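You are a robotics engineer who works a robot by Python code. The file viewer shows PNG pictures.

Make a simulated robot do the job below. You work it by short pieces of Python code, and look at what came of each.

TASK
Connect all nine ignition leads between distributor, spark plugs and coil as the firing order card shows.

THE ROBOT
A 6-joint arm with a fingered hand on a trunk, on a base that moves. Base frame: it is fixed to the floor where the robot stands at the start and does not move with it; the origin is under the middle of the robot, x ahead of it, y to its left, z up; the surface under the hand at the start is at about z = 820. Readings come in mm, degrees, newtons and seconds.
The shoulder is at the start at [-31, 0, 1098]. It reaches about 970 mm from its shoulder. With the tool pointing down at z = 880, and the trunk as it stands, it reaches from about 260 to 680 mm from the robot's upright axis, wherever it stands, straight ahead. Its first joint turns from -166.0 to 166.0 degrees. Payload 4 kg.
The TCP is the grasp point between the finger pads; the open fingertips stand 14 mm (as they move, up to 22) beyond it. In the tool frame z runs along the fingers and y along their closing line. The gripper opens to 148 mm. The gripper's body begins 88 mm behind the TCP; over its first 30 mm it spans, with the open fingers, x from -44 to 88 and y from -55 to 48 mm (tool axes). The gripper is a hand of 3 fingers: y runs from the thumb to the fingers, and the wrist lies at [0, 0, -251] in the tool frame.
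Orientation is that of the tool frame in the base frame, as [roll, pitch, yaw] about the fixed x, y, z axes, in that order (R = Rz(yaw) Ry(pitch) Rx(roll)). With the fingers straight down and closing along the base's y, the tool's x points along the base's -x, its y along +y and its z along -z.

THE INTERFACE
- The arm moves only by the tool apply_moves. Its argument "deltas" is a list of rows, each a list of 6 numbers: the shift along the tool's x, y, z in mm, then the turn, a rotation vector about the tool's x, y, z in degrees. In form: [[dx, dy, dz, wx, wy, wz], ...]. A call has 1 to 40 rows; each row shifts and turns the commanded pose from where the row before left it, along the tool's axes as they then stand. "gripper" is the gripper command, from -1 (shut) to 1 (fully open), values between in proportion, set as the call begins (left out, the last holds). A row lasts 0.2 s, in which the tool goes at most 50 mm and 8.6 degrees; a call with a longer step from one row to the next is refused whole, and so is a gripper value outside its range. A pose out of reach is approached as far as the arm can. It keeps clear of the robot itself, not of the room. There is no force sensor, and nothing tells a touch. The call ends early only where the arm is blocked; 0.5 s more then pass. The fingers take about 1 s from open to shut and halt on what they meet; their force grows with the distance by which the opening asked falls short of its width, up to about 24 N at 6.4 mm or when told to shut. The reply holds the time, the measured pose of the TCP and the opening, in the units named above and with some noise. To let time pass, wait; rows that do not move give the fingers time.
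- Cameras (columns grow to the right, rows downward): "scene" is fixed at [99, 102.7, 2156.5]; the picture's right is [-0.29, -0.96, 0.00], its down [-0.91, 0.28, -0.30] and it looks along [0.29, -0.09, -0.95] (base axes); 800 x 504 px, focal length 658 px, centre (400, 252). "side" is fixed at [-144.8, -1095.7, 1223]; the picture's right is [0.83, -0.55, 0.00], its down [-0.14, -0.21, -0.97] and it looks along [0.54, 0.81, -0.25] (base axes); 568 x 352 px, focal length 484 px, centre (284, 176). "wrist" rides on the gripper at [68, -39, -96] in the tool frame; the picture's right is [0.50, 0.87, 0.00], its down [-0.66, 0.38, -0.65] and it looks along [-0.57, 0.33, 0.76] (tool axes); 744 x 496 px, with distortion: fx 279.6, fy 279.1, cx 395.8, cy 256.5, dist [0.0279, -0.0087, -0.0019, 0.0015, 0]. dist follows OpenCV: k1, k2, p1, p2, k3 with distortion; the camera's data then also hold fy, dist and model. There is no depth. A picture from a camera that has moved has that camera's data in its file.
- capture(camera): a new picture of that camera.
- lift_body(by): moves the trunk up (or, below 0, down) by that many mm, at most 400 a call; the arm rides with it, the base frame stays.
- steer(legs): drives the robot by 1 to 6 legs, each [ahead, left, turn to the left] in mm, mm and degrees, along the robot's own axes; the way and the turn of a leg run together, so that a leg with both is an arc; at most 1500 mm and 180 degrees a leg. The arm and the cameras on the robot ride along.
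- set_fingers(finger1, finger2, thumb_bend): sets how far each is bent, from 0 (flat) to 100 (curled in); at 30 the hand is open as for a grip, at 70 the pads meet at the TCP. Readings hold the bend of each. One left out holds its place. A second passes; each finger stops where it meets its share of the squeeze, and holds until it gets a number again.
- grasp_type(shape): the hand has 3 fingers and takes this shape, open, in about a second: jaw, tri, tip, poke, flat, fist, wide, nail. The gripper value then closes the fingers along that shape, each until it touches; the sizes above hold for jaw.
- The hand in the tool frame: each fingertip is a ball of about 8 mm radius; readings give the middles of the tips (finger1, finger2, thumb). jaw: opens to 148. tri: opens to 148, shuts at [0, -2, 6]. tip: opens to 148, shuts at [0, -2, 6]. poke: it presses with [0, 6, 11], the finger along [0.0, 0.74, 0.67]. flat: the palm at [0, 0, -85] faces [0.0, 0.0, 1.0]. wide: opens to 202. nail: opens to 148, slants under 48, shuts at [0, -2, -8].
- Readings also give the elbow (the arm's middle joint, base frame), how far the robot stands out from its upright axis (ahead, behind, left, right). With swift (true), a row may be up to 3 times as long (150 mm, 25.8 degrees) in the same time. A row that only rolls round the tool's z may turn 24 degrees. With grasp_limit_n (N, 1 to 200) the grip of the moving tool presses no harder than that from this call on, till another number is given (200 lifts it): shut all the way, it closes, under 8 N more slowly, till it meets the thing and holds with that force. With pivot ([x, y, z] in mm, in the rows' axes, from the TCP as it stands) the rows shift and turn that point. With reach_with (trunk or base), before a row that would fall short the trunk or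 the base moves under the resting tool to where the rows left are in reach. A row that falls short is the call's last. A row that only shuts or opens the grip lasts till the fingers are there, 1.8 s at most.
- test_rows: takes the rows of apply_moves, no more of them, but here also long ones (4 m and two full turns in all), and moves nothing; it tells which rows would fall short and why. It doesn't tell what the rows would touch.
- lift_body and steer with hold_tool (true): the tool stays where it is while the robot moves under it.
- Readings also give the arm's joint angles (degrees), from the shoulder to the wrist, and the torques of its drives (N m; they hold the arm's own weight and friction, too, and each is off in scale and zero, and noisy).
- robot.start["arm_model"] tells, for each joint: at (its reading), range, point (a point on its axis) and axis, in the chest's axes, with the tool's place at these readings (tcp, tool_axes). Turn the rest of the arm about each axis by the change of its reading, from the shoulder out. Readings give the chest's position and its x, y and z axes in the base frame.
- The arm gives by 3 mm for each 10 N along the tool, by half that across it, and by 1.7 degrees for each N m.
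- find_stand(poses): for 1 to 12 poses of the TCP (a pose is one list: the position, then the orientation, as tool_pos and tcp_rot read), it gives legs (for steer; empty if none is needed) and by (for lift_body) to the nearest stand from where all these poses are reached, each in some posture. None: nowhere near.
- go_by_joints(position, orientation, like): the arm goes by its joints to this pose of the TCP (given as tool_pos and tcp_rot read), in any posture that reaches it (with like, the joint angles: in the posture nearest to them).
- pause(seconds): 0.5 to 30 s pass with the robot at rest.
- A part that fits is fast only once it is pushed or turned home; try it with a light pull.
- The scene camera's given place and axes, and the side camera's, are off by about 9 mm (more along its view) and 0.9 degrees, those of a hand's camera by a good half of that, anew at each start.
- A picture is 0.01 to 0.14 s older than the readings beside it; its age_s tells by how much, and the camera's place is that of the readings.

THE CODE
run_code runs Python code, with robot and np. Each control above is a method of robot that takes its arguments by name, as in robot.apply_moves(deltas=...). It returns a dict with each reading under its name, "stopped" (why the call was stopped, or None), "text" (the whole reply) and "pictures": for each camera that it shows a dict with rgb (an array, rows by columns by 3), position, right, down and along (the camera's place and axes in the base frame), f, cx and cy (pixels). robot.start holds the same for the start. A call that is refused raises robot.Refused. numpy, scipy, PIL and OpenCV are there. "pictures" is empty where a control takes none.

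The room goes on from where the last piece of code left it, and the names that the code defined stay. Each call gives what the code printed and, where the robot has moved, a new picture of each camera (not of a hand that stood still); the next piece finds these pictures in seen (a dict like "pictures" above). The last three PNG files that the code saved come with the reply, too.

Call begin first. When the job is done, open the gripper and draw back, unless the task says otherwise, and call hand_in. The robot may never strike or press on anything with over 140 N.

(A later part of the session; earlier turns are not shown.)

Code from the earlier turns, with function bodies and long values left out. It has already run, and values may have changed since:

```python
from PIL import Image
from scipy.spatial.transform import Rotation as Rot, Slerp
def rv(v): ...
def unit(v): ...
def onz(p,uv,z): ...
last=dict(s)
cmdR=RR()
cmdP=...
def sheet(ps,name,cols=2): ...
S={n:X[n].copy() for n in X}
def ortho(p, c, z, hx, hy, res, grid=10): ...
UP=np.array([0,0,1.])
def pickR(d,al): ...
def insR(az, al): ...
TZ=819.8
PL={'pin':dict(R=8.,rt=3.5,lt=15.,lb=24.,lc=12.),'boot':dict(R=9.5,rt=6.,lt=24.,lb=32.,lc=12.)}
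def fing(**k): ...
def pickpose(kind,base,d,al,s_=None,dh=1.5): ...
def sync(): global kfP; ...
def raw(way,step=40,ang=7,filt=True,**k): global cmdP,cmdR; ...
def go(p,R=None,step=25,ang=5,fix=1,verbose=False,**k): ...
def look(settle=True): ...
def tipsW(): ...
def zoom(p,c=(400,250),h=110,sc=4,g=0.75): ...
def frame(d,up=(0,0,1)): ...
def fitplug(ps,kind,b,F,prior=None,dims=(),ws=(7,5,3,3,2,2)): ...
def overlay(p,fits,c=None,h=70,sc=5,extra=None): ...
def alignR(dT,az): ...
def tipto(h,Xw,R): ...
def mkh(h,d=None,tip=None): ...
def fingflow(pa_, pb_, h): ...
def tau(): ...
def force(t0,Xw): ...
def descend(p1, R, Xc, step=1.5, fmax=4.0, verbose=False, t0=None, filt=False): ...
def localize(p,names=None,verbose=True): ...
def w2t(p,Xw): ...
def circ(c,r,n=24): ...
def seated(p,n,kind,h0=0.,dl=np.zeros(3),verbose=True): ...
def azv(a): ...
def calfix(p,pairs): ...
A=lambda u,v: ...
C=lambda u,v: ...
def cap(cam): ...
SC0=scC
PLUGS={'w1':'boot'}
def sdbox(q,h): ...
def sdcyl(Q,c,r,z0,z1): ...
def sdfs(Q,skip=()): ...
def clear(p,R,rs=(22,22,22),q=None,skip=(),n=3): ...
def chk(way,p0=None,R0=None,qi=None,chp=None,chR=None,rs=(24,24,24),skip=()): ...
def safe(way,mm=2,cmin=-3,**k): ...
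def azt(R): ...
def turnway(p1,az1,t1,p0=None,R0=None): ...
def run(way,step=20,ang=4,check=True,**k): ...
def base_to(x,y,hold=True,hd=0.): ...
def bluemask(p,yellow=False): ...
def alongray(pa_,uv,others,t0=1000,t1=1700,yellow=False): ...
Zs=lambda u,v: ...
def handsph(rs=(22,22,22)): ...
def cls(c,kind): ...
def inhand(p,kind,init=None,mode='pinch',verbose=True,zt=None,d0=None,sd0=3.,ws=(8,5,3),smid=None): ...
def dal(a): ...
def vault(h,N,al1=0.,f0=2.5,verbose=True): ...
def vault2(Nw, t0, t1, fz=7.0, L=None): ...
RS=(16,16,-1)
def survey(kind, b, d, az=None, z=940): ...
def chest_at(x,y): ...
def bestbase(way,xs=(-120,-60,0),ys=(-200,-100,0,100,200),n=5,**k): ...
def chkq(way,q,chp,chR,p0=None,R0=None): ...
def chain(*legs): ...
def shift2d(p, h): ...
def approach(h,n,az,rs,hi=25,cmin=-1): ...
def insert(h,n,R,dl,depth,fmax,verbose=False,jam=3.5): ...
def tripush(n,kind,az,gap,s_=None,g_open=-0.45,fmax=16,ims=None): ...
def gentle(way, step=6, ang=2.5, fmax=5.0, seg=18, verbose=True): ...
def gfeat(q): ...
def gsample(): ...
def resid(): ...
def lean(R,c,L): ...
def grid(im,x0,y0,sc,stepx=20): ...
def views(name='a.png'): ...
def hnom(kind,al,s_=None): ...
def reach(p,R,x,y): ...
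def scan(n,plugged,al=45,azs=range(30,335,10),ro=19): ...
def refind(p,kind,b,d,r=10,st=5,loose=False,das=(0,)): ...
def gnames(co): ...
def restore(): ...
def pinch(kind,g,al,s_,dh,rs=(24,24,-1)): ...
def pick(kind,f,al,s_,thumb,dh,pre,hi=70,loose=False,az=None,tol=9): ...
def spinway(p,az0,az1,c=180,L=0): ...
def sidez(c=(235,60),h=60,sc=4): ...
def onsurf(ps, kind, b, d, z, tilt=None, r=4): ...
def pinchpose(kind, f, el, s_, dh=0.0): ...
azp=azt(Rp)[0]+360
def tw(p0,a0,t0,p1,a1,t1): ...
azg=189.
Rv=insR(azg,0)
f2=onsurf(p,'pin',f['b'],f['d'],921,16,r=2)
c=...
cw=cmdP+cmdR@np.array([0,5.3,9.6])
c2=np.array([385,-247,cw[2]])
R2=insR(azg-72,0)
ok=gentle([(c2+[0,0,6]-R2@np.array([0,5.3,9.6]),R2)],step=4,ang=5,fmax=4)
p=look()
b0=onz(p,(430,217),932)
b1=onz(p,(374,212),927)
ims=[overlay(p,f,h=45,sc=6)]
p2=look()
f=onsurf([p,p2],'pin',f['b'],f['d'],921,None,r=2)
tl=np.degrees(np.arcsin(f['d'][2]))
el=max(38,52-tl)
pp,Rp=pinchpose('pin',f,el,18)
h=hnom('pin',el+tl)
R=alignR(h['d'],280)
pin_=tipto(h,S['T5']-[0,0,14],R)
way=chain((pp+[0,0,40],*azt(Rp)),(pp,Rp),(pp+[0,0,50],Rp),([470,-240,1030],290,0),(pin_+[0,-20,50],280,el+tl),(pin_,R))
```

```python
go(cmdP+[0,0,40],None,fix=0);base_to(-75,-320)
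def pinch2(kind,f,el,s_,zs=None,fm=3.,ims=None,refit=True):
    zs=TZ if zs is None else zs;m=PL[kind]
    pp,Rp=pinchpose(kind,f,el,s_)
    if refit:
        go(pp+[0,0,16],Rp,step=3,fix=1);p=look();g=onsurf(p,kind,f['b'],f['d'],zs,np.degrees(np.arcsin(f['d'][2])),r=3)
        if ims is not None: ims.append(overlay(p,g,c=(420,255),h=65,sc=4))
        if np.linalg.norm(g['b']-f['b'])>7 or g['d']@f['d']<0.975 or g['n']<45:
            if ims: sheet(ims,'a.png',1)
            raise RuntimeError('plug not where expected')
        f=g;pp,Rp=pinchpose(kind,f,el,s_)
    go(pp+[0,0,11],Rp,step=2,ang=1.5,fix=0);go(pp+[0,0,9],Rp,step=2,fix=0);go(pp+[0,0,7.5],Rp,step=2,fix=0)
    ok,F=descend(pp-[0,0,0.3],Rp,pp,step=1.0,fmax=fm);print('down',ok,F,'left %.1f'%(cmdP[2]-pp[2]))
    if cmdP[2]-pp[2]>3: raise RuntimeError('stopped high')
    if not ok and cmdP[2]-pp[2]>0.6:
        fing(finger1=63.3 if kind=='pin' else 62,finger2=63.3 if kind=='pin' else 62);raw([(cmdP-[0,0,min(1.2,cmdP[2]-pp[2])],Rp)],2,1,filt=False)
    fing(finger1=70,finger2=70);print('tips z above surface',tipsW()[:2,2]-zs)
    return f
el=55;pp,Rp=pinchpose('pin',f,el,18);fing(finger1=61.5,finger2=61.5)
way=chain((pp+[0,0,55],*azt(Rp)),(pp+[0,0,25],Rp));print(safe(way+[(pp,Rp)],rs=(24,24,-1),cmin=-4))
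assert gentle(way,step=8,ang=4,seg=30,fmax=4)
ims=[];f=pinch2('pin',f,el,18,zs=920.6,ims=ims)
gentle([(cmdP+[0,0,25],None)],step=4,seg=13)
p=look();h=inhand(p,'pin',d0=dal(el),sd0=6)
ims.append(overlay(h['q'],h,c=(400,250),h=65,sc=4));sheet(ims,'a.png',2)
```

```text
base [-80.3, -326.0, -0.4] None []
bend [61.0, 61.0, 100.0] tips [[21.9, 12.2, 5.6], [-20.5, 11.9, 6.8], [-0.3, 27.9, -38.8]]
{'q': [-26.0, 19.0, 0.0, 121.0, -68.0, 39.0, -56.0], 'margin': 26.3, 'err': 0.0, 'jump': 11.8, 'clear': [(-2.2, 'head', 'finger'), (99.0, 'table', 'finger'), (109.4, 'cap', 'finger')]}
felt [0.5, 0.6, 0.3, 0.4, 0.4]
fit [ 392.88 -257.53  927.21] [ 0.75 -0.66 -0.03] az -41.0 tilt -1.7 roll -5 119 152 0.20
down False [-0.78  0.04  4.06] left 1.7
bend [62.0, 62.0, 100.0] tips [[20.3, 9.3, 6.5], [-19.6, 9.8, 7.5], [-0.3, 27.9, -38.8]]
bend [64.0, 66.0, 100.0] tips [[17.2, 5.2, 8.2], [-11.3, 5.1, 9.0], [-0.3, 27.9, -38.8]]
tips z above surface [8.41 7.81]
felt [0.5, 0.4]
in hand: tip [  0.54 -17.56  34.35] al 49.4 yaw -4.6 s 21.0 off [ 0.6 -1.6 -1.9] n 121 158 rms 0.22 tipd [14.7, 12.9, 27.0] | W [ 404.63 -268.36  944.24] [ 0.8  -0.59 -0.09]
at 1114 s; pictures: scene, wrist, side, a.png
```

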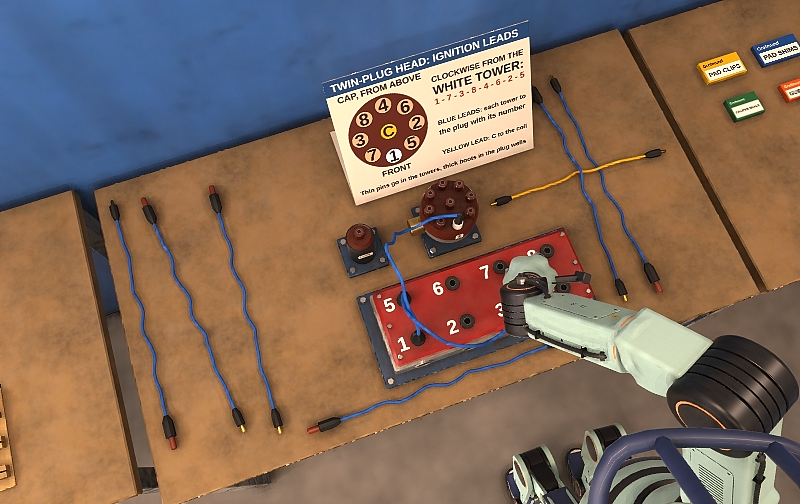

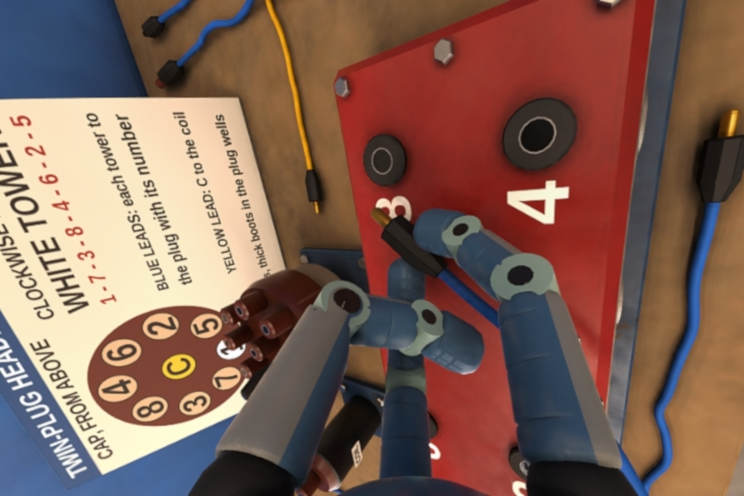

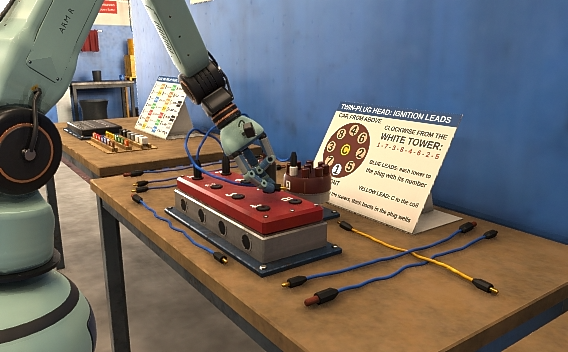

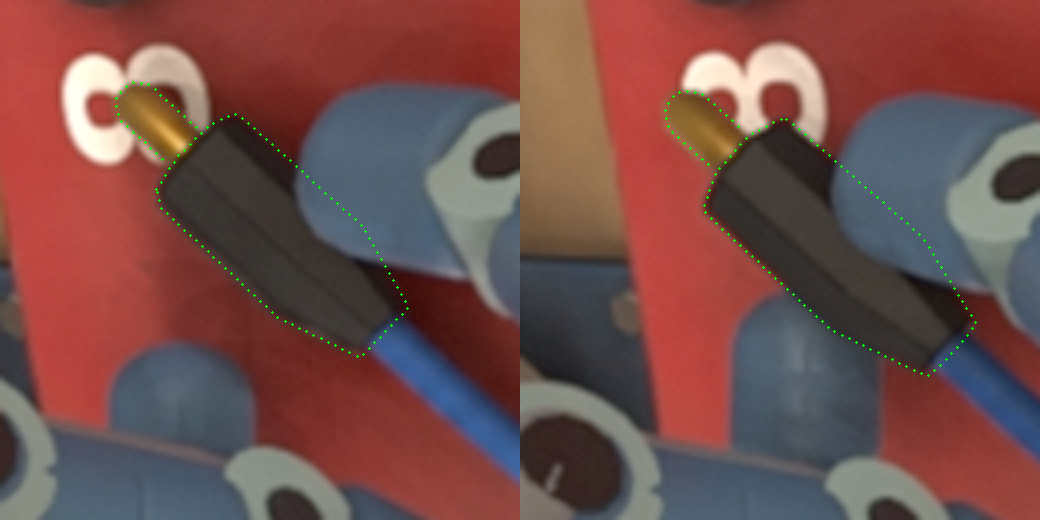

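```python
h5=h
for az in (290,300,310,320):
    R=alignR(h['d'],az);pin_=tipto(h,S['T5']-[0,0,16],R)
    print(az,clear(pin_,R,RS,None,n=2),[(y,reach(pin_,R,0,y),(reach(pin_+[0,0,45],R,0,y) or [None])[0]) for y in (-250,-330,-420,-500)])
```

```text
290 [(14.5, 'towers', 'finger'), (22.7, 'plug T1', 'finger')] [(-250, (23, [9.0, 47.0, 0.0, 65.0, 41.0, 92.0, -129.0]), 19), (-330, (28, [2.0, 45.0, 0.0, 68.0, 43.0, 87.0, -125.0]), 25), (-420, (33, [-6.0, 46.0, 0.0, 67.0, 46.0, 82.0, -119.0]), 30), (-500, (37, [-13.0, 48.0, 0.0, 63.0, 48.0, 78.0, -113.0]), 33)]
300 [(14.5, 'towers', 'finger'), (24.2, 'plug T1', 'finger')] [(-250, (14, [8.0, 52.0, 0.0, 54.0, 36.0, 101.0, -131.0]), 10), (-330, (19, [1.0, 51.0, 0.0, 57.0, 39.0, 96.0, -126.0]), 15), (-420, (23, [-7.0, 52.0, 0.0, 55.0, 42.0, 92.0, -120.0]), 20), (-500, (25, [-14.0, 55.0, 0.0, 48.0, 44.0, 90.0, -113.0]), 22)]
310 [(14.5, 'towers', 'finger'), (21.9, 'plug T1', 'finger')] [(-250, (4, [5.0, 58.0, 0.0, 41.0, 33.0, 111.0, -133.0]), 0), (-330, (9, [-1.0, 57.0, 0.0, 43.0, 35.0, 106.0, -128.0]), 5), (-420, (12, [-9.0, 60.0, 0.0, 38.0, 38.0, 103.0, -120.0]), 8), (-500, (10, [-15.0, 68.0, 0.0, 22.0, 41.0, 105.0, -110.0]), 3)]
320 [(14.5, 'towers', 'finger'), (19.1, 'plug T1', 'finger')] [(-250, (-8, [3.0, 68.0, 0.0, 20.0, 30.0, 123.0, -134.0]), None), (-330, (-5, [-4.0, 68.0, 0.0, 20.0, 33.0, 120.0, -128.0]), None), (-420, None, None), (-500, None, None)]
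at 1114 s; pictures: none, as the robot has not moved
```

```python
R=alignR(h['d'],300)
way=chain((cmdP+[20,0,50],315,-15),([470,-250,1030],305,20));print(safe(way,rs=RS));assert gentle(way,step=14,ang=6,seg=60,fmax=4)
base_to(0,-400)
way=[(tipto(h,S['T5']+[0,-45,35],R),R)];print(safe(way,rs=RS));assert gentle(way,step=12,ang=5,seg=60,fmax=4)
p=look();print(p['tips'],shift2d(p,h));h2=inhand(p,'pin',h,d0=h['d'],sd0=4)
sheet([overlay(h2['q'],h,c=(400,240),h=55,sc=5),overlay(h2['q'],h2,c=(400,240),h=55,sc=5)],'b.png',2)
```

```text
{'q': [-1.0, 35.0, 0.0, 64.0, 16.0, 83.0, -128.0], 'margin': 31.5, 'err': 0.0, 'jump': 17.5, 'clear': [(40.7, 'head', 'finger'), (84.6, 'plug T1', 'finger'), (92.5, 'towers', 'finger')]}
felt [0.8, 0.7, 0.5, 0.8, 0.6, 0.3, 0.2]
base [2.9, -400.8, 0.1] None []
{'q': [-1.0, 47.0, 0.0, 55.0, 40.0, 99.0, -121.0], 'margin': 16.2, 'err': 0.0, 'jump': 7.1, 'clear': [(67.3, 'towers', 'finger'), (68.4, 'plug T1', 'finger'), (84.1, 'cap', 'finger')]}
felt [0.5, 0.5, 0.3, 0.4]
[[ 16.9   5.4   8.2]
 [ -9.8   9.6   9.8]
 [ -0.3  27.9 -38.8]] [-4.8   3.76 -5.71]
in hand: tip [ -0.21 -20.96  30.27] al 58.0 yaw -5.7 s 21.3 off [ 0.2 -1.6 -2.5] n 78 163 rms 0.29 tipd [14.5, 13.2, 33.6] | W [ 525.28 -219.84  988.86] [ 0.1  -0.12 -0.99]
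at 1127 s; pictures: scene, wrist, side, b.png
```

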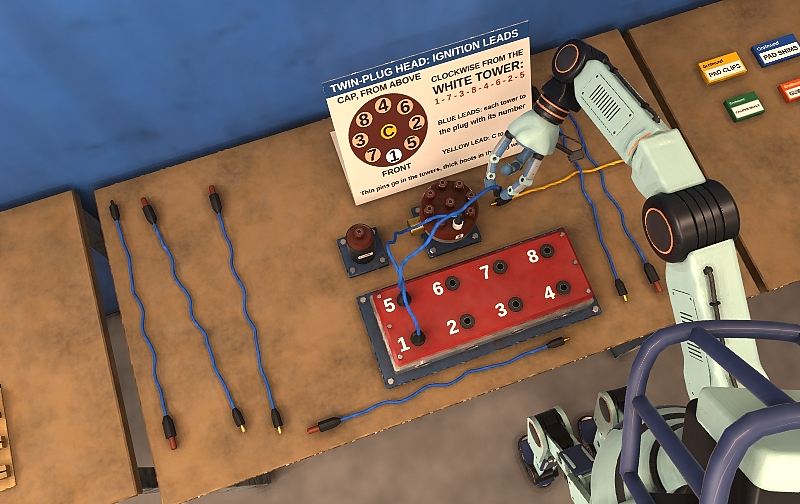

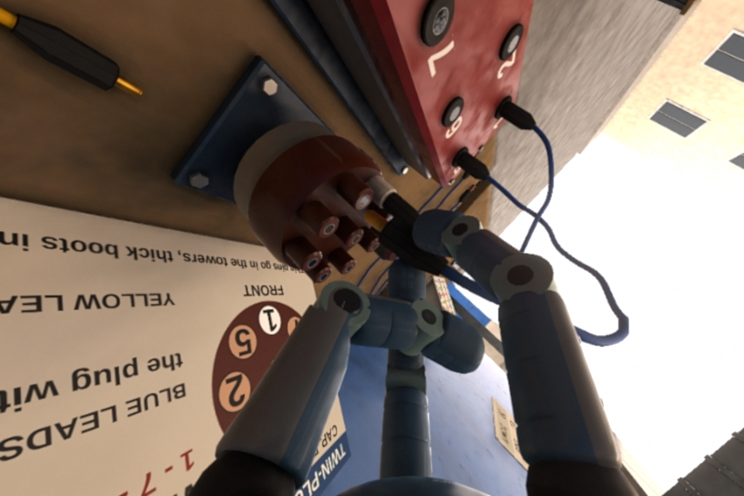

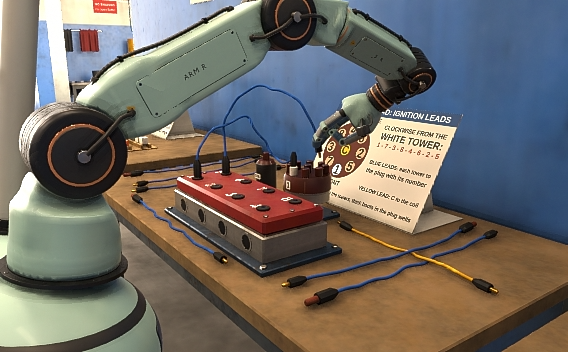

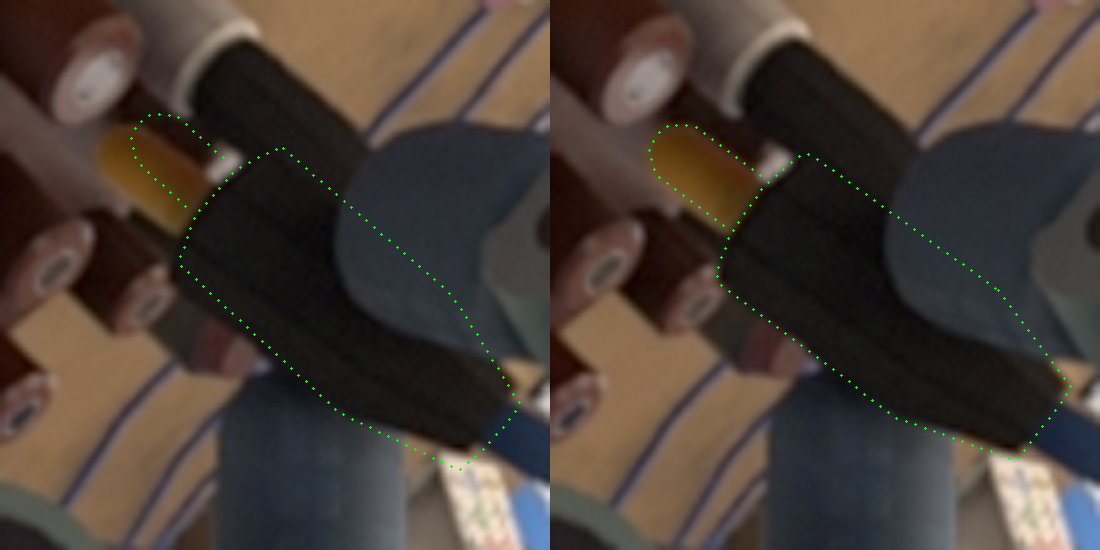

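```python
h=h2;assert 45<h['al']<66
R,dl,p,sh=approach(h,'T5',295,RS,hi=20);print(p['tips'])
h2=inhand(p,'pin',h,d0=h['d'],sd0=3)
sheet([overlay(h2['q'],h,c=(390,230),h=55,sc=5,extra=w2t(p,circ(S['T5']-dl,4))),overlay(h2['q'],h2,c=(390,230),h=55,sc=5)],'b.png',2);views()
```

```text
{'q': [-2.0, 52.0, 0.0, 59.0, 50.0, 93.0, -122.0], 'margin': 18.2, 'err': 0.0, 'jump': 4.9, 'clear': [(17.5, 'towers', 'finger'), (23.8, 'plug T1', 'finger'), (35.6, 'cap', 'finger')]}
rings [('T2', [-0.8, -0.9]), ('T5', [-0.5, -1.1]), ('T6', [-1.1, -1.2])] -> true minus believed [ 0.44 -0.06  0.48]
shift px [-1.16  1.   -1.85]
[[ 16.9   5.4   8.2]
 [ -9.8   9.6   9.8]
 [ -0.3  27.9 -38.8]]
in hand: tip [  0.01 -21.95  28.99] al 60.5 yaw -5.9 s 21.3 off [-0.1 -1.4 -2.5] n 86 165 rms 0.25 tipd [14.1, 13.6, 35.4] | W [ 522.5  -171.89  963.71] [ 0.02 -0.04 -1.  ]
at 1131 s; pictures: scene, wrist, side, b.png, a.png
```

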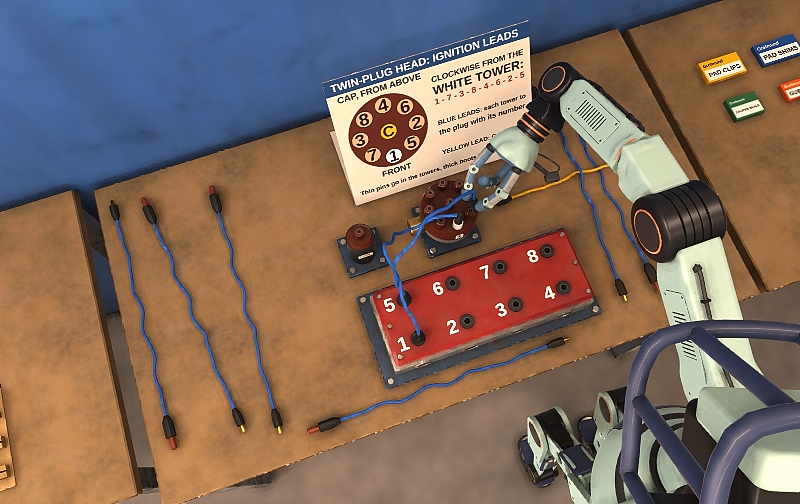

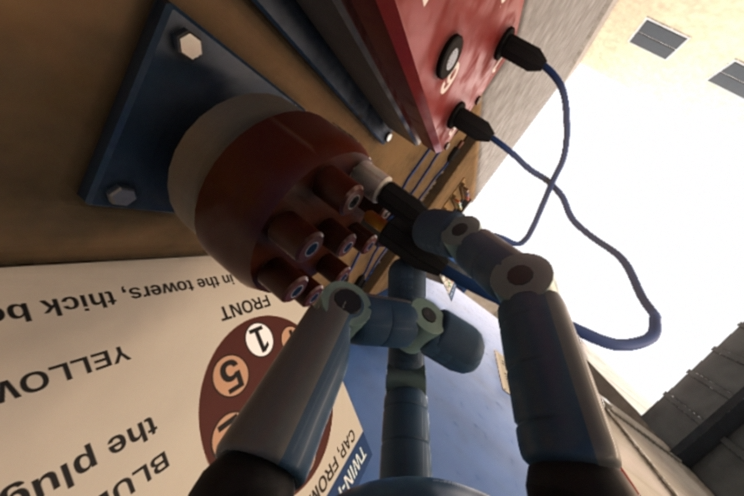

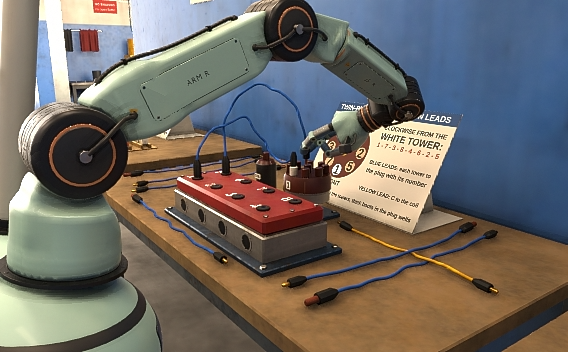

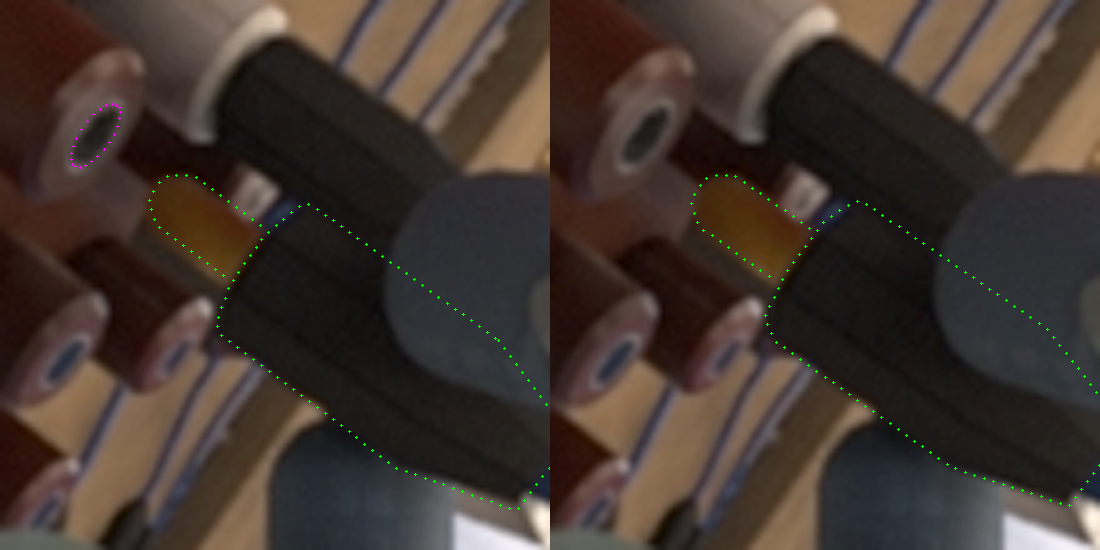

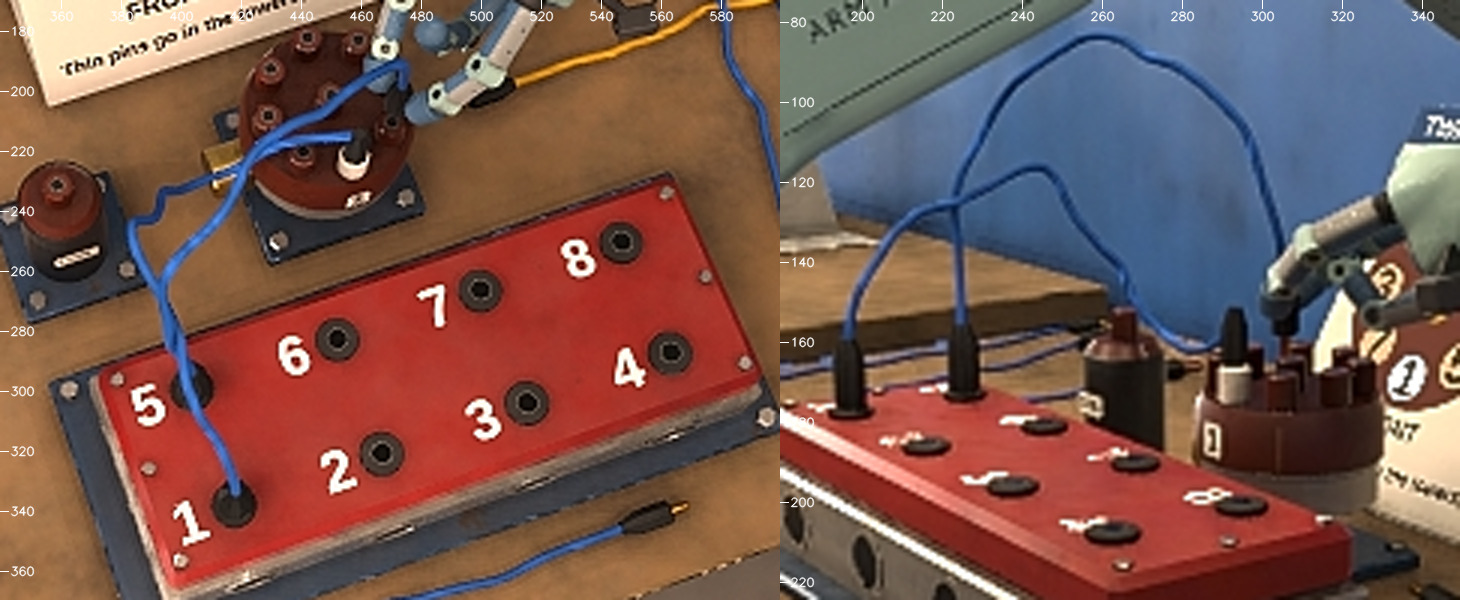

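```python
def rotin(h,da):
    # the held plug turned by da about the pinch line
    Rr=rv([da,0,0]);return mkh(h,d=Rr@h['d'],tip=h['mid']+Rr@(h['tip']-h['mid']))
h=rotin(h2,1.0);print(h['d'],h2['d']);R=alignR(h['d'],295)
res,t0,tg=insert(h,'T5',R,dl,26,13.5)
p=look(False);sheet([zoom(p,(400,230),60,5)],'b.png',1)
```

```text
[-0.1  -0.87  0.47] [-0.1  -0.87  0.49]
done -2:0.2 -0:0.2 0:0.0 2:0.1 2:0.1 4:0.1 4:1.2 6:1.8 6:2.1 8:3.3 8:4.0 10:4.5 10:3.1 12:3.9 12:5.1 14:5.9 14:6.3 16:6.9 16:7.1 18:8.4 18:9.1 20:10.1 20:10.0 22:10.0 22:9.8 24:9.7 24:10.2 26:9.2 F [ 0.77 -0.22  9.16] [[18.4, 9.5, 9.0], [-9.2, 16.6, 11.1], [-0.3, 27.9, -38.8]]
at 1148 s; pictures: scene, wrist, side, b.png
```

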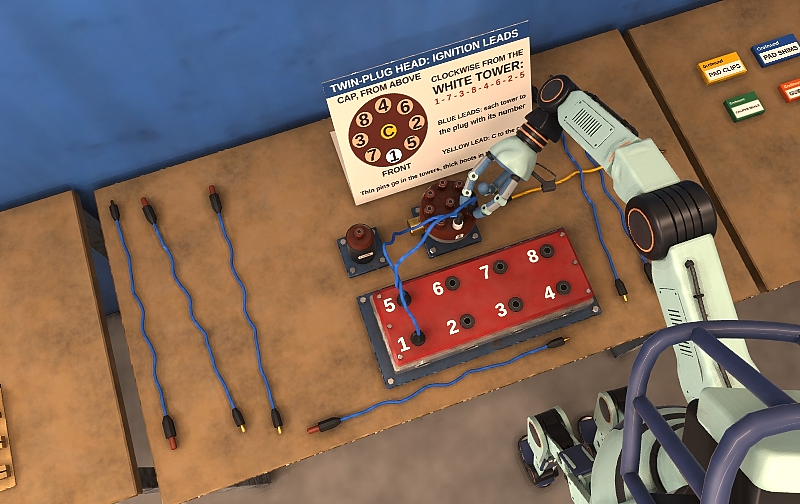

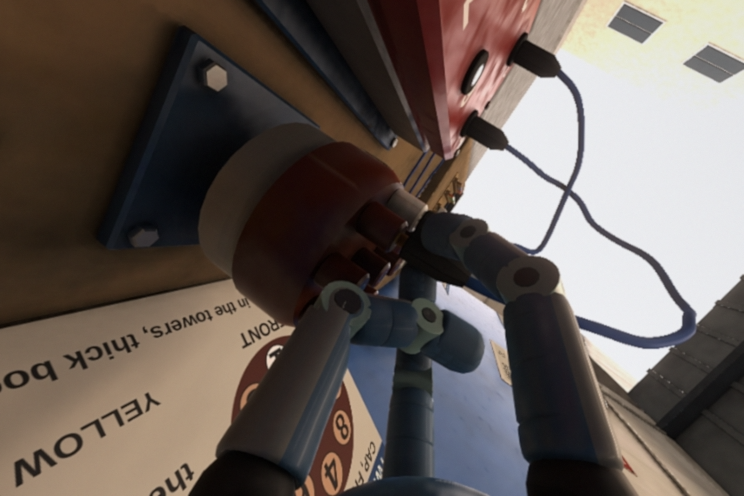

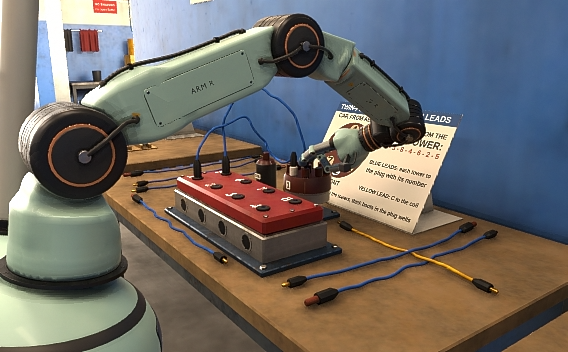

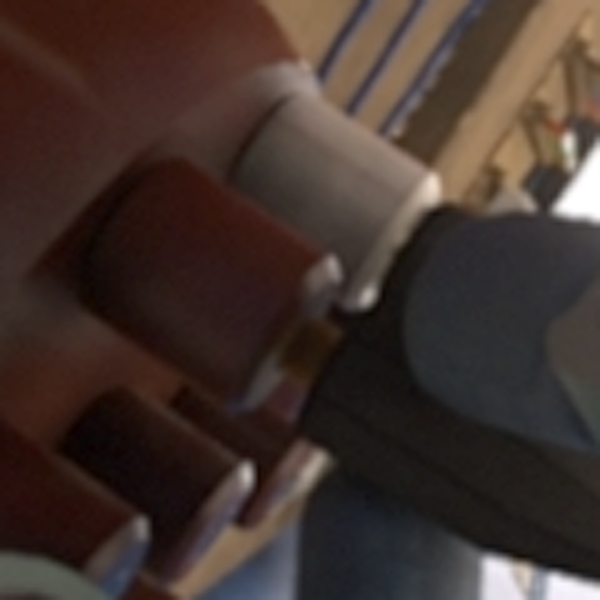

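```python
def taperpush(n,kind,az,t,gap,dl,fmax=15,s_=None,pre=61,check=True):
    m=PL[kind];s_=m['lb']+6.5 if s_ is None else s_;Rr=insR(az,t);c=S[n]-dl+[0,0,gap+s_];pp=c-Rr@np.array([0,5.0,9.0])
    if check: print(safe([(pp,Rr),(pp-[0,0,gap+10],Rr)],rs=(18,18,-1),skip=('plug '+n,)))
    # turn about the pinch point
    R0=cmdR.copy();c0=cmdP+R0@np.array([0,5.,9.]);w=Rot.from_matrix(Rr@R0.T).as_rotvec();N=max(2,int(np.degrees(np.linalg.norm(w))/6))
    for i in range(1,N+1):
        Ri=Rot.from_rotvec(w*i/N).as_matrix()@R0;go(c0+(c-c0)*min(1,1.6*i/N)-Ri@np.array([0,5.,9.]),Ri,step=3,ang=2,fix=0)
    go(pp+[0,0,1],Rr,step=1,fix=0);go(pp,Rr,step=1,fix=0);t0=tau()
    fing(finger1=70,finger2=70);log=[];p0=cmdP.copy()
    for z in np.arange(1.5,gap+22,1.5):
        if not raw([(p0-[0,0,z],Rr)],2,1,filt=False): break
        F=force(t0,S[n]);log.append('%.1f:%.1f'%(z,F[2]))
        if F[2]>fmax or np.linalg.norm(F[:2])>7: break
    print(' '.join(log),F,last['fingertips'])
    return look(False)
raw([(cmdP+[0,0,7],None)],1.5,1,filt=False);fing(finger1=61,finger2=61);sync();print(force(t0,tg))
go(cmdP+[0,0,4],None,step=2,fix=0);p=look();f=seated(p,'T5','pin',4,dl);ims=[overlay(p,f,c=(400,240),h=55,sc=5)]
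p=taperpush('T5','pin',295,45,4,dl);ims.append(zoom(p,(400,240),55,5));sheet(ims,'b.png',2)
```

```text
bend [61.0, 61.0, 99.0] tips [[22.7, 12.4, 6.2], [-21.5, 12.2, 6.7], [-0.3, 27.9, -38.8]]
[-0.19  0.07  0.25]
T5 gap 4.8 dir [-0.02 -0.07 -1.  ] 73 168
{'q': [-5.0, 43.0, 0.0, 69.0, 42.0, 80.0, -125.0], 'margin': 26.6, 'err': 0.0, 'jump': 6.8, 'clear': [(17.7, 'towers', 'finger'), (19.6, 'plug T1', 'finger'), (36.7, 'cap', 'finger')]}
bend [67.0, 66.0, 100.0] tips [[11.2, 4.9, 8.0], [-12.5, 5.1, 8.8], [-0.3, 27.9, -38.8]]
1.5:5.6 3.0:7.0 4.5:8.8 6.0:10.3 7.5:10.9 9.0:8.6 10.5:10.8 12.0:12.8 13.5:15.2 [-3.87  3.72 15.15] [[11.0, 6.4, 7.6], [-11.6, 9.2, 8.1], [0.0, 28.1, -38.4]]
at 1162 s; pictures: scene, wrist, side, b.png
```

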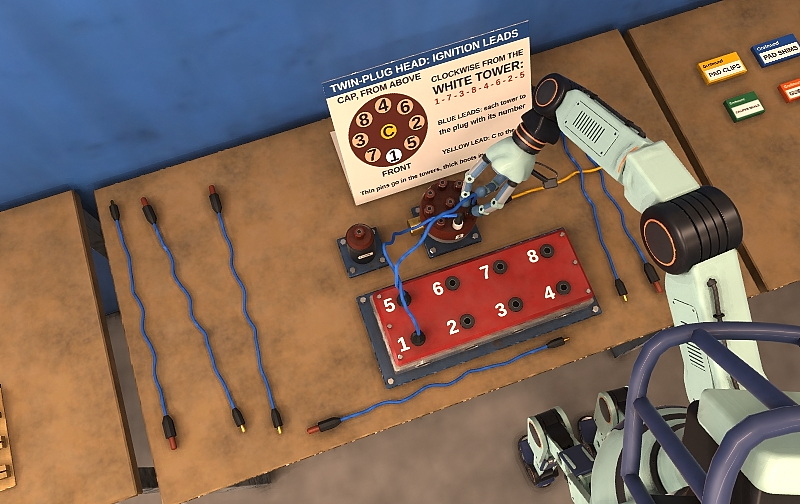

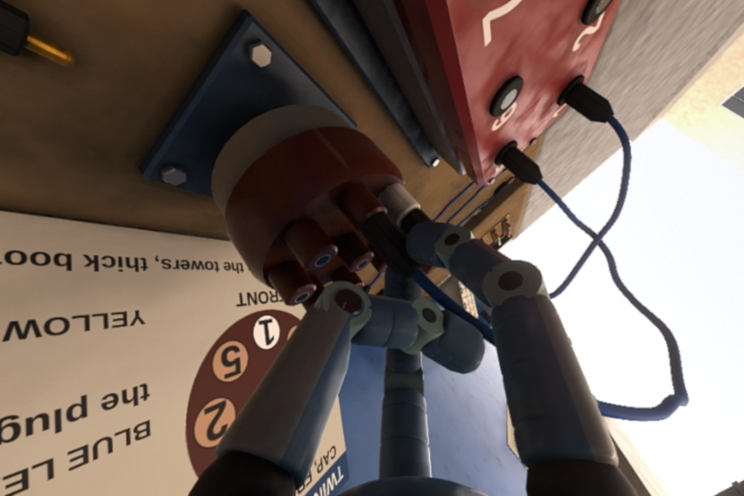

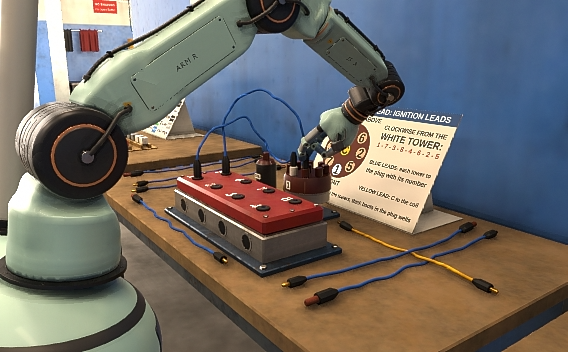

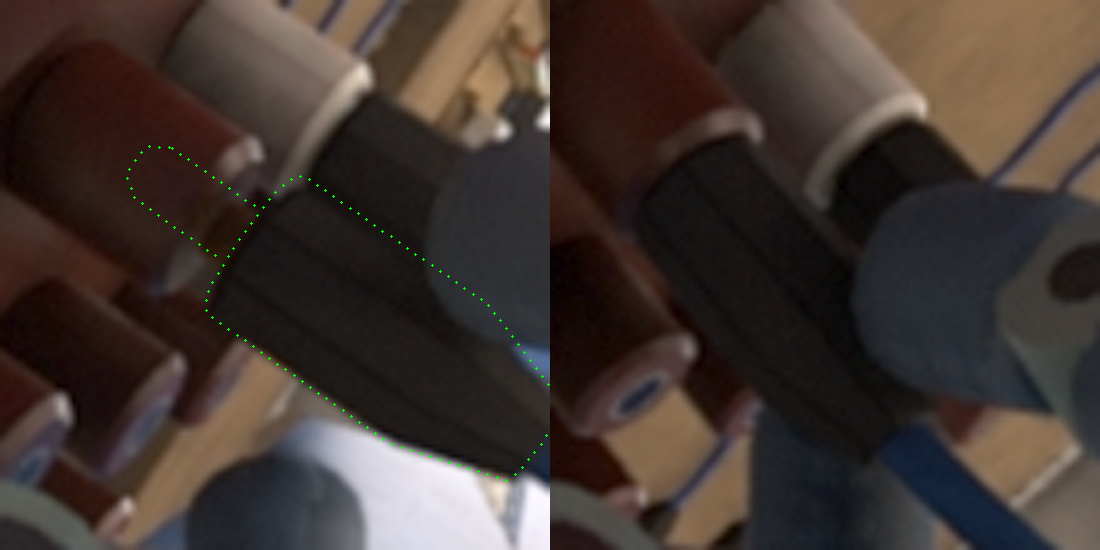

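```python
def letgo(n,kind,az,back=6,pre=61,out=35,up=18,verify=True):
    raw([(cmdP+[0,0,back],None)],1.5,1,filt=False);fing(finger1=pre,finger2=pre);sync();PLUGS[n]=kind
    ok=gentle([(cmdP+azv(az)*out+[0,0,up],None)],step=4,seg=12,fmax=4)
    if not verify: return ok,None
    p=look();dl=localize(p,verbose=False);f=seated(p,n,kind,0,dl);return ok,overlay(p,f,h=55,sc=5)
ok,im=letgo('T5','pin',295);sheet([im],'b.png',1)
P0=dict(PLUGS)
def scan(n,plugged,al=48,azs=range(40,325,10),ro=19,s_=21,dep=11):
    PLUGS.clear();PLUGS.update(P0);PLUGS.update({k:'pin' for k in plugged});h=hnom('pin',al,s_);out=[]
    for az in azs:
        R=alignR(h['d'],az);p=tipto(h,S[n]-[0,0,dep],R);c=min(clear(p,R,(ro,ro,-1),None,n=1)[0][0],clear(p,R,RS,None,n=1)[0][0])
        if c>-1:
            m=max([(reach(p,R,0,y) or [-99])[0] for y in (-400,-250,-100,50,200)])
            if m>3: out.append('%d:%.0f/%d'%(az,c,m))
    PLUGS.clear();PLUGS.update(P0);print(n,plugged,al,' '.join(out))
for al in (38,55):
    scan('TC',['T4'],al);scan('TC',['T7'],al);scan('TC',['T7','T8'],al);scan('T6',['T2','TC','T4'],al);scan('T2',['T6','TC'],al);scan('T8',['T3','TC'],al);scan('T3',['T7','T8','TC'],al)
```

```text
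bend [61.0, 61.0, 99.0] tips [[21.0, 11.6, 6.0], [-20.6, 11.7, 5.4], [0.0, 28.1, -38.4]]
felt [0.5, 0.8, 0.7, 0.5]
T5 gap -0.5 dir [-0.04 -0.   -1.  ] 43 127
TC ['T4'] 38 40:13/7 50:8/19 60:3/30 120:1/54 130:2/51 200:-0/63 210:-0/57 320:0/7
TC ['T7'] 38 40:2/7 80:3/52 90:-0/61 120:-0/54 200:-0/63 280:2/49 290:0/40 320:0/7
TC ['T7', 'T8'] 38 80:3/52 90:-0/61 200:-0/63 280:2/49 290:0/40
T6 ['T2', 'TC', 'T4'] 38 230:0/54 240:4/57 250:4/58
T2 ['T6', 'TC'] 38 50:0/19 190:2/65 200:6/61 210:1/53 270:1/56
T8 ['T3', 'TC'] 38 50:1/6 110:2/62 120:6/56 130:2/58 190:3/58 270:1/56 280:4/46 290:0/35
T3 ['T7', 'T8', 'TC'] 38 90:1/60 160:4/57 170:4/51 180:-0/47
TC ['T4'] 55 90:1/52 140:1/45 270:1/47
TC ['T7'] 55 90:-1/52 270:1/47
TC ['T7', 'T8'] 55 90:-1/52 270:1/47
T6 ['T2', 'TC', 'T4'] 55 100:0/56 230:1/43 240:3/43
T2 ['T6', 'TC'] 55 60:-1/21 190:3/57 200:0/56 260:-1/44 270:2/45 280:0/39
T8 ['T3', 'TC'] 55 60:-1/6 120:1/42 130:3/44 190:3/48 260:-1/51 270:1/51
T3 ['T7', 'T8', 'TC'] 55 80:-1/44 90:2/49 100:0/46 170:4/43 180:0/37
at 1169 s; pictures: scene, wrist, side, b.png
```

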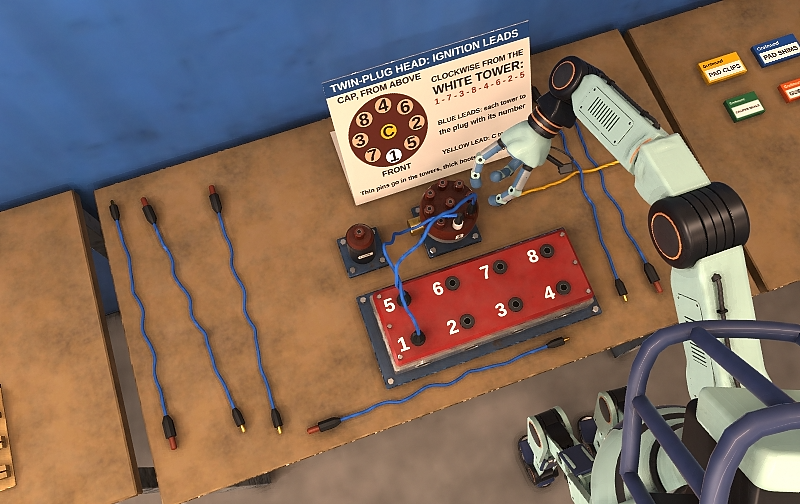

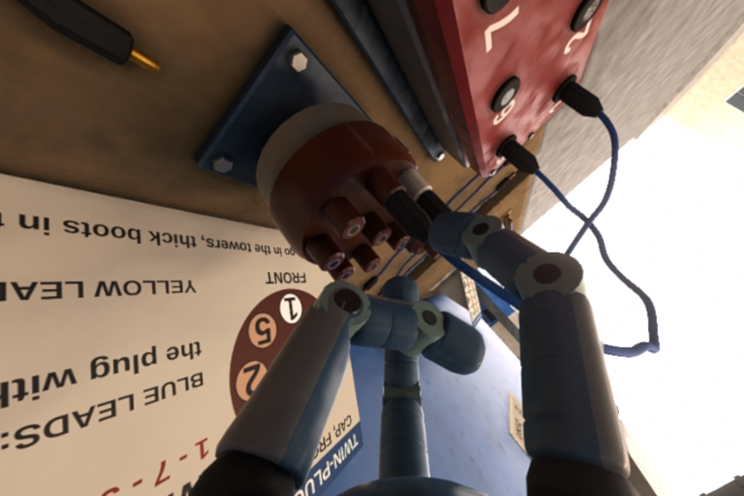

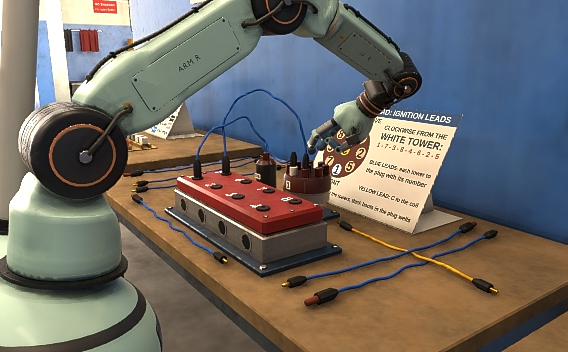

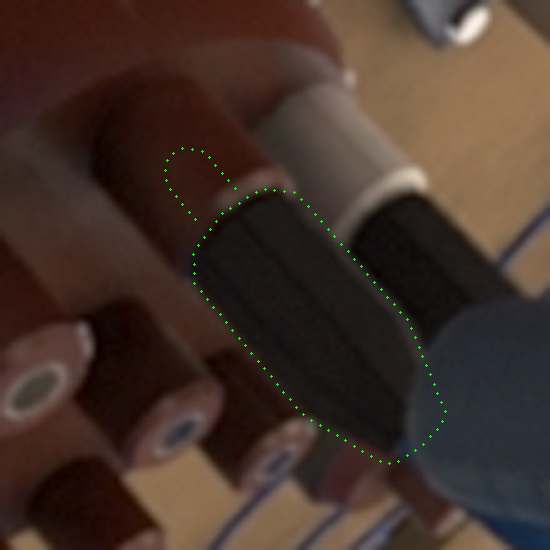

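```python
way=chain((cmdP+[0,-80,40],290,30),([520,-400,1100],270,0));print(safe(way,rs=(24,24,-1)));assert gentle(way,step=15,ang=6,seg=60,fmax=4)
base_to(0,-270)
run(chain(([520,-420,1100],150,0),([620,-470,1050],30,-15)),rs=(24,24,-1),ang=7,step=25)
p=look()
Image.fromarray(np.hstack([ortho(SC0,(790,-450),829,80,80,0.3,20),ortho(p,(790,-450),829,80,80,0.3,20)])).save('b.png')
```

```text
{'q': [0.0, 19.0, 0.0, 79.0, 0.0, 73.0, -90.0], 'margin': 31.2, 'err': 0.0, 'jump': 5.2, 'clear': [(38.7, 'plug T5', 'finger'), (55.3, 'towers', 'finger'), (71.0, 'plug T1', 'finger')]}
felt [1.0, 1.0, 0.9, 0.6, 0.7, 0.7]
base [-3.8, -270.5, 0.1] None []
at 1191 s; pictures: scene, wrist, side, b.png
```

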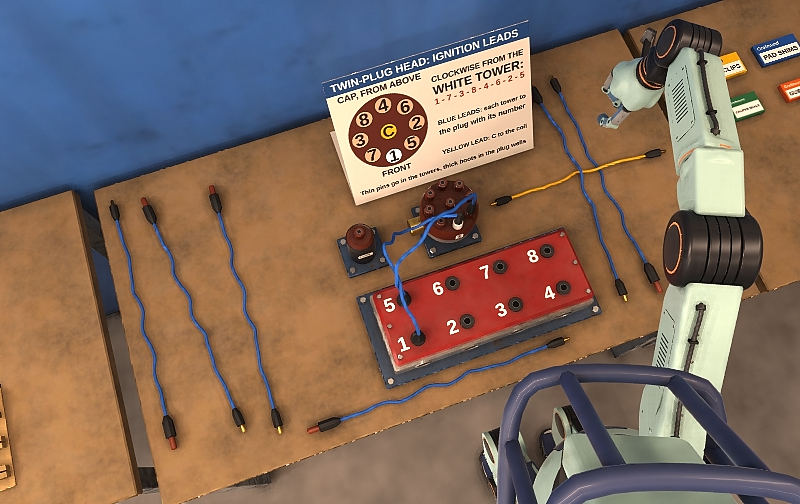

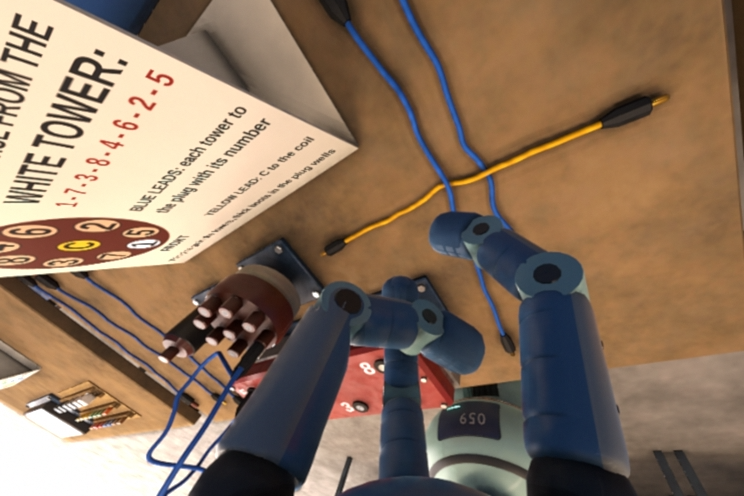

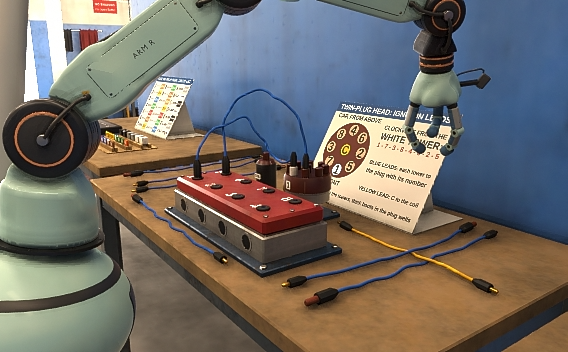

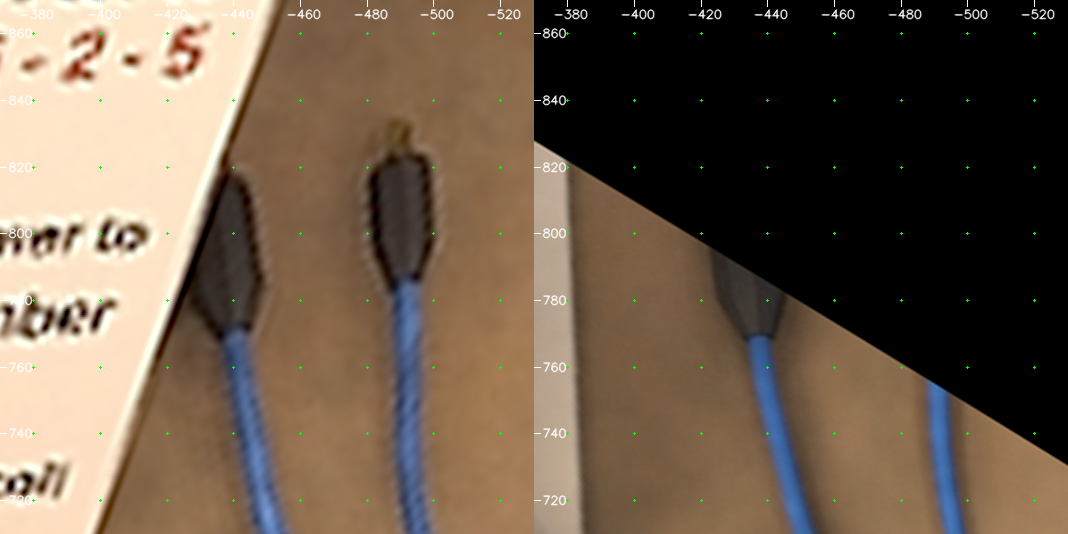

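```python
fR1=dict(b=np.array([814,-432,TZ+9.3]),d=azv(5))
pp,Rp=pickpose('boot',fR1['b'],fR1['d'],44,22,1.0);print(pp,clear(pp,Rp,(24,24,30),None,n=4))
h=hnom('boot',48);R=alignR(h['d'],150);pin_=tipto(h,S['w8']-[0,0,20],R)
way=chain((pp+[-40,-15,80],8,-44),(pp,Rp),(pp+[-40,-15,80],8,-44),([600,-400,1050],30,-20),([450,-300,1120],110,10),(pin_+[0,0,70],150,48),(pin_,R))
print(bestbase(way,xs=(0,-60),ys=(-100,-170,-240,-310),n=6))
print(bestbase(way[:5],xs=(0,),ys=(-100,-170,-240,-310),n=6))
```

```text
[ 794.8  -433.68  841.81] [(1.2, 'table', 'finger'), (5.2, 'card', 'finger'), (74.4, 'wall', 'finger'), (184.6, 'head', 'palm')]
[(11, -60, -310, [-19.0, 16.0, 0.0, 135.0, -111.0, 40.0, 152.0]), (2, 0, -310, [-23.0, 12.0, 0.0, 145.0, -112.0, 43.0, 159.0]), (-6, 0, -240, [-9.0, 10.0, 0.0, 148.0, -130.0, 39.0, 165.0]), (-22, 0, -170, [6.0, 9.0, 0.0, 149.0, -150.0, 36.0, 172.0]), (-136, 0, -100, [36.0, 62.0, 0.0, 16.0, 22.0, 84.0, 119.0]), (-143, -60, -100, [33.0, 66.0, 0.0, 9.0, 20.0, 84.0, 122.0])]
[(46, 0, -310, [10.0, 22.0, 0.0, 78.0, 12.0, 67.0, 109.0]), (45, 0, -240, [18.0, 25.0, 0.0, 74.0, 13.0, 70.0, 102.0]), (34, 0, -170, [25.0, 30.0, 0.0, 67.0, 14.0, 74.0, 96.0]), (-136, 0, -100, [36.0, 62.0, 0.0, 16.0, 22.0, 84.0, 119.0])]
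at 1191 s; pictures: none, as the robot has not moved
```

```python
run(chain(([480,-450,1060],110,0),([340,-450,960],180,-10)),rs=(24,24,-1),ang=7,step=25);p=look()
Image.fromarray(np.hstack([ortho(SC0,(310,-470),828,70,70,0.28,20),ortho(p,(310,-470),828,70,70,0.28,20)])).save('b.png')
f=refind(p,'pin',[295,-447,828],azv(185),r=10,das=(-10,0,10));sheet([overlay(p,f,h=50,sc=5)],'a.png',1)
```

```text
numpy/_core/fromnumeric.py:3860: RuntimeWarning: Mean of empty slice.
  return _methods._mean(a, axis=axis, dtype=dtype,
numpy/_core/_methods.py:144: RuntimeWarning: invalid value encountered in scalar divide
  ret = ret.dtype.type(ret / rcount)
on table [ 294.25 -442.55  827.78] [-1.    0.01 -0.01] roll 6 90 110 0.34
at 1198 s; pictures: scene, wrist, side, b.png, a.png
```

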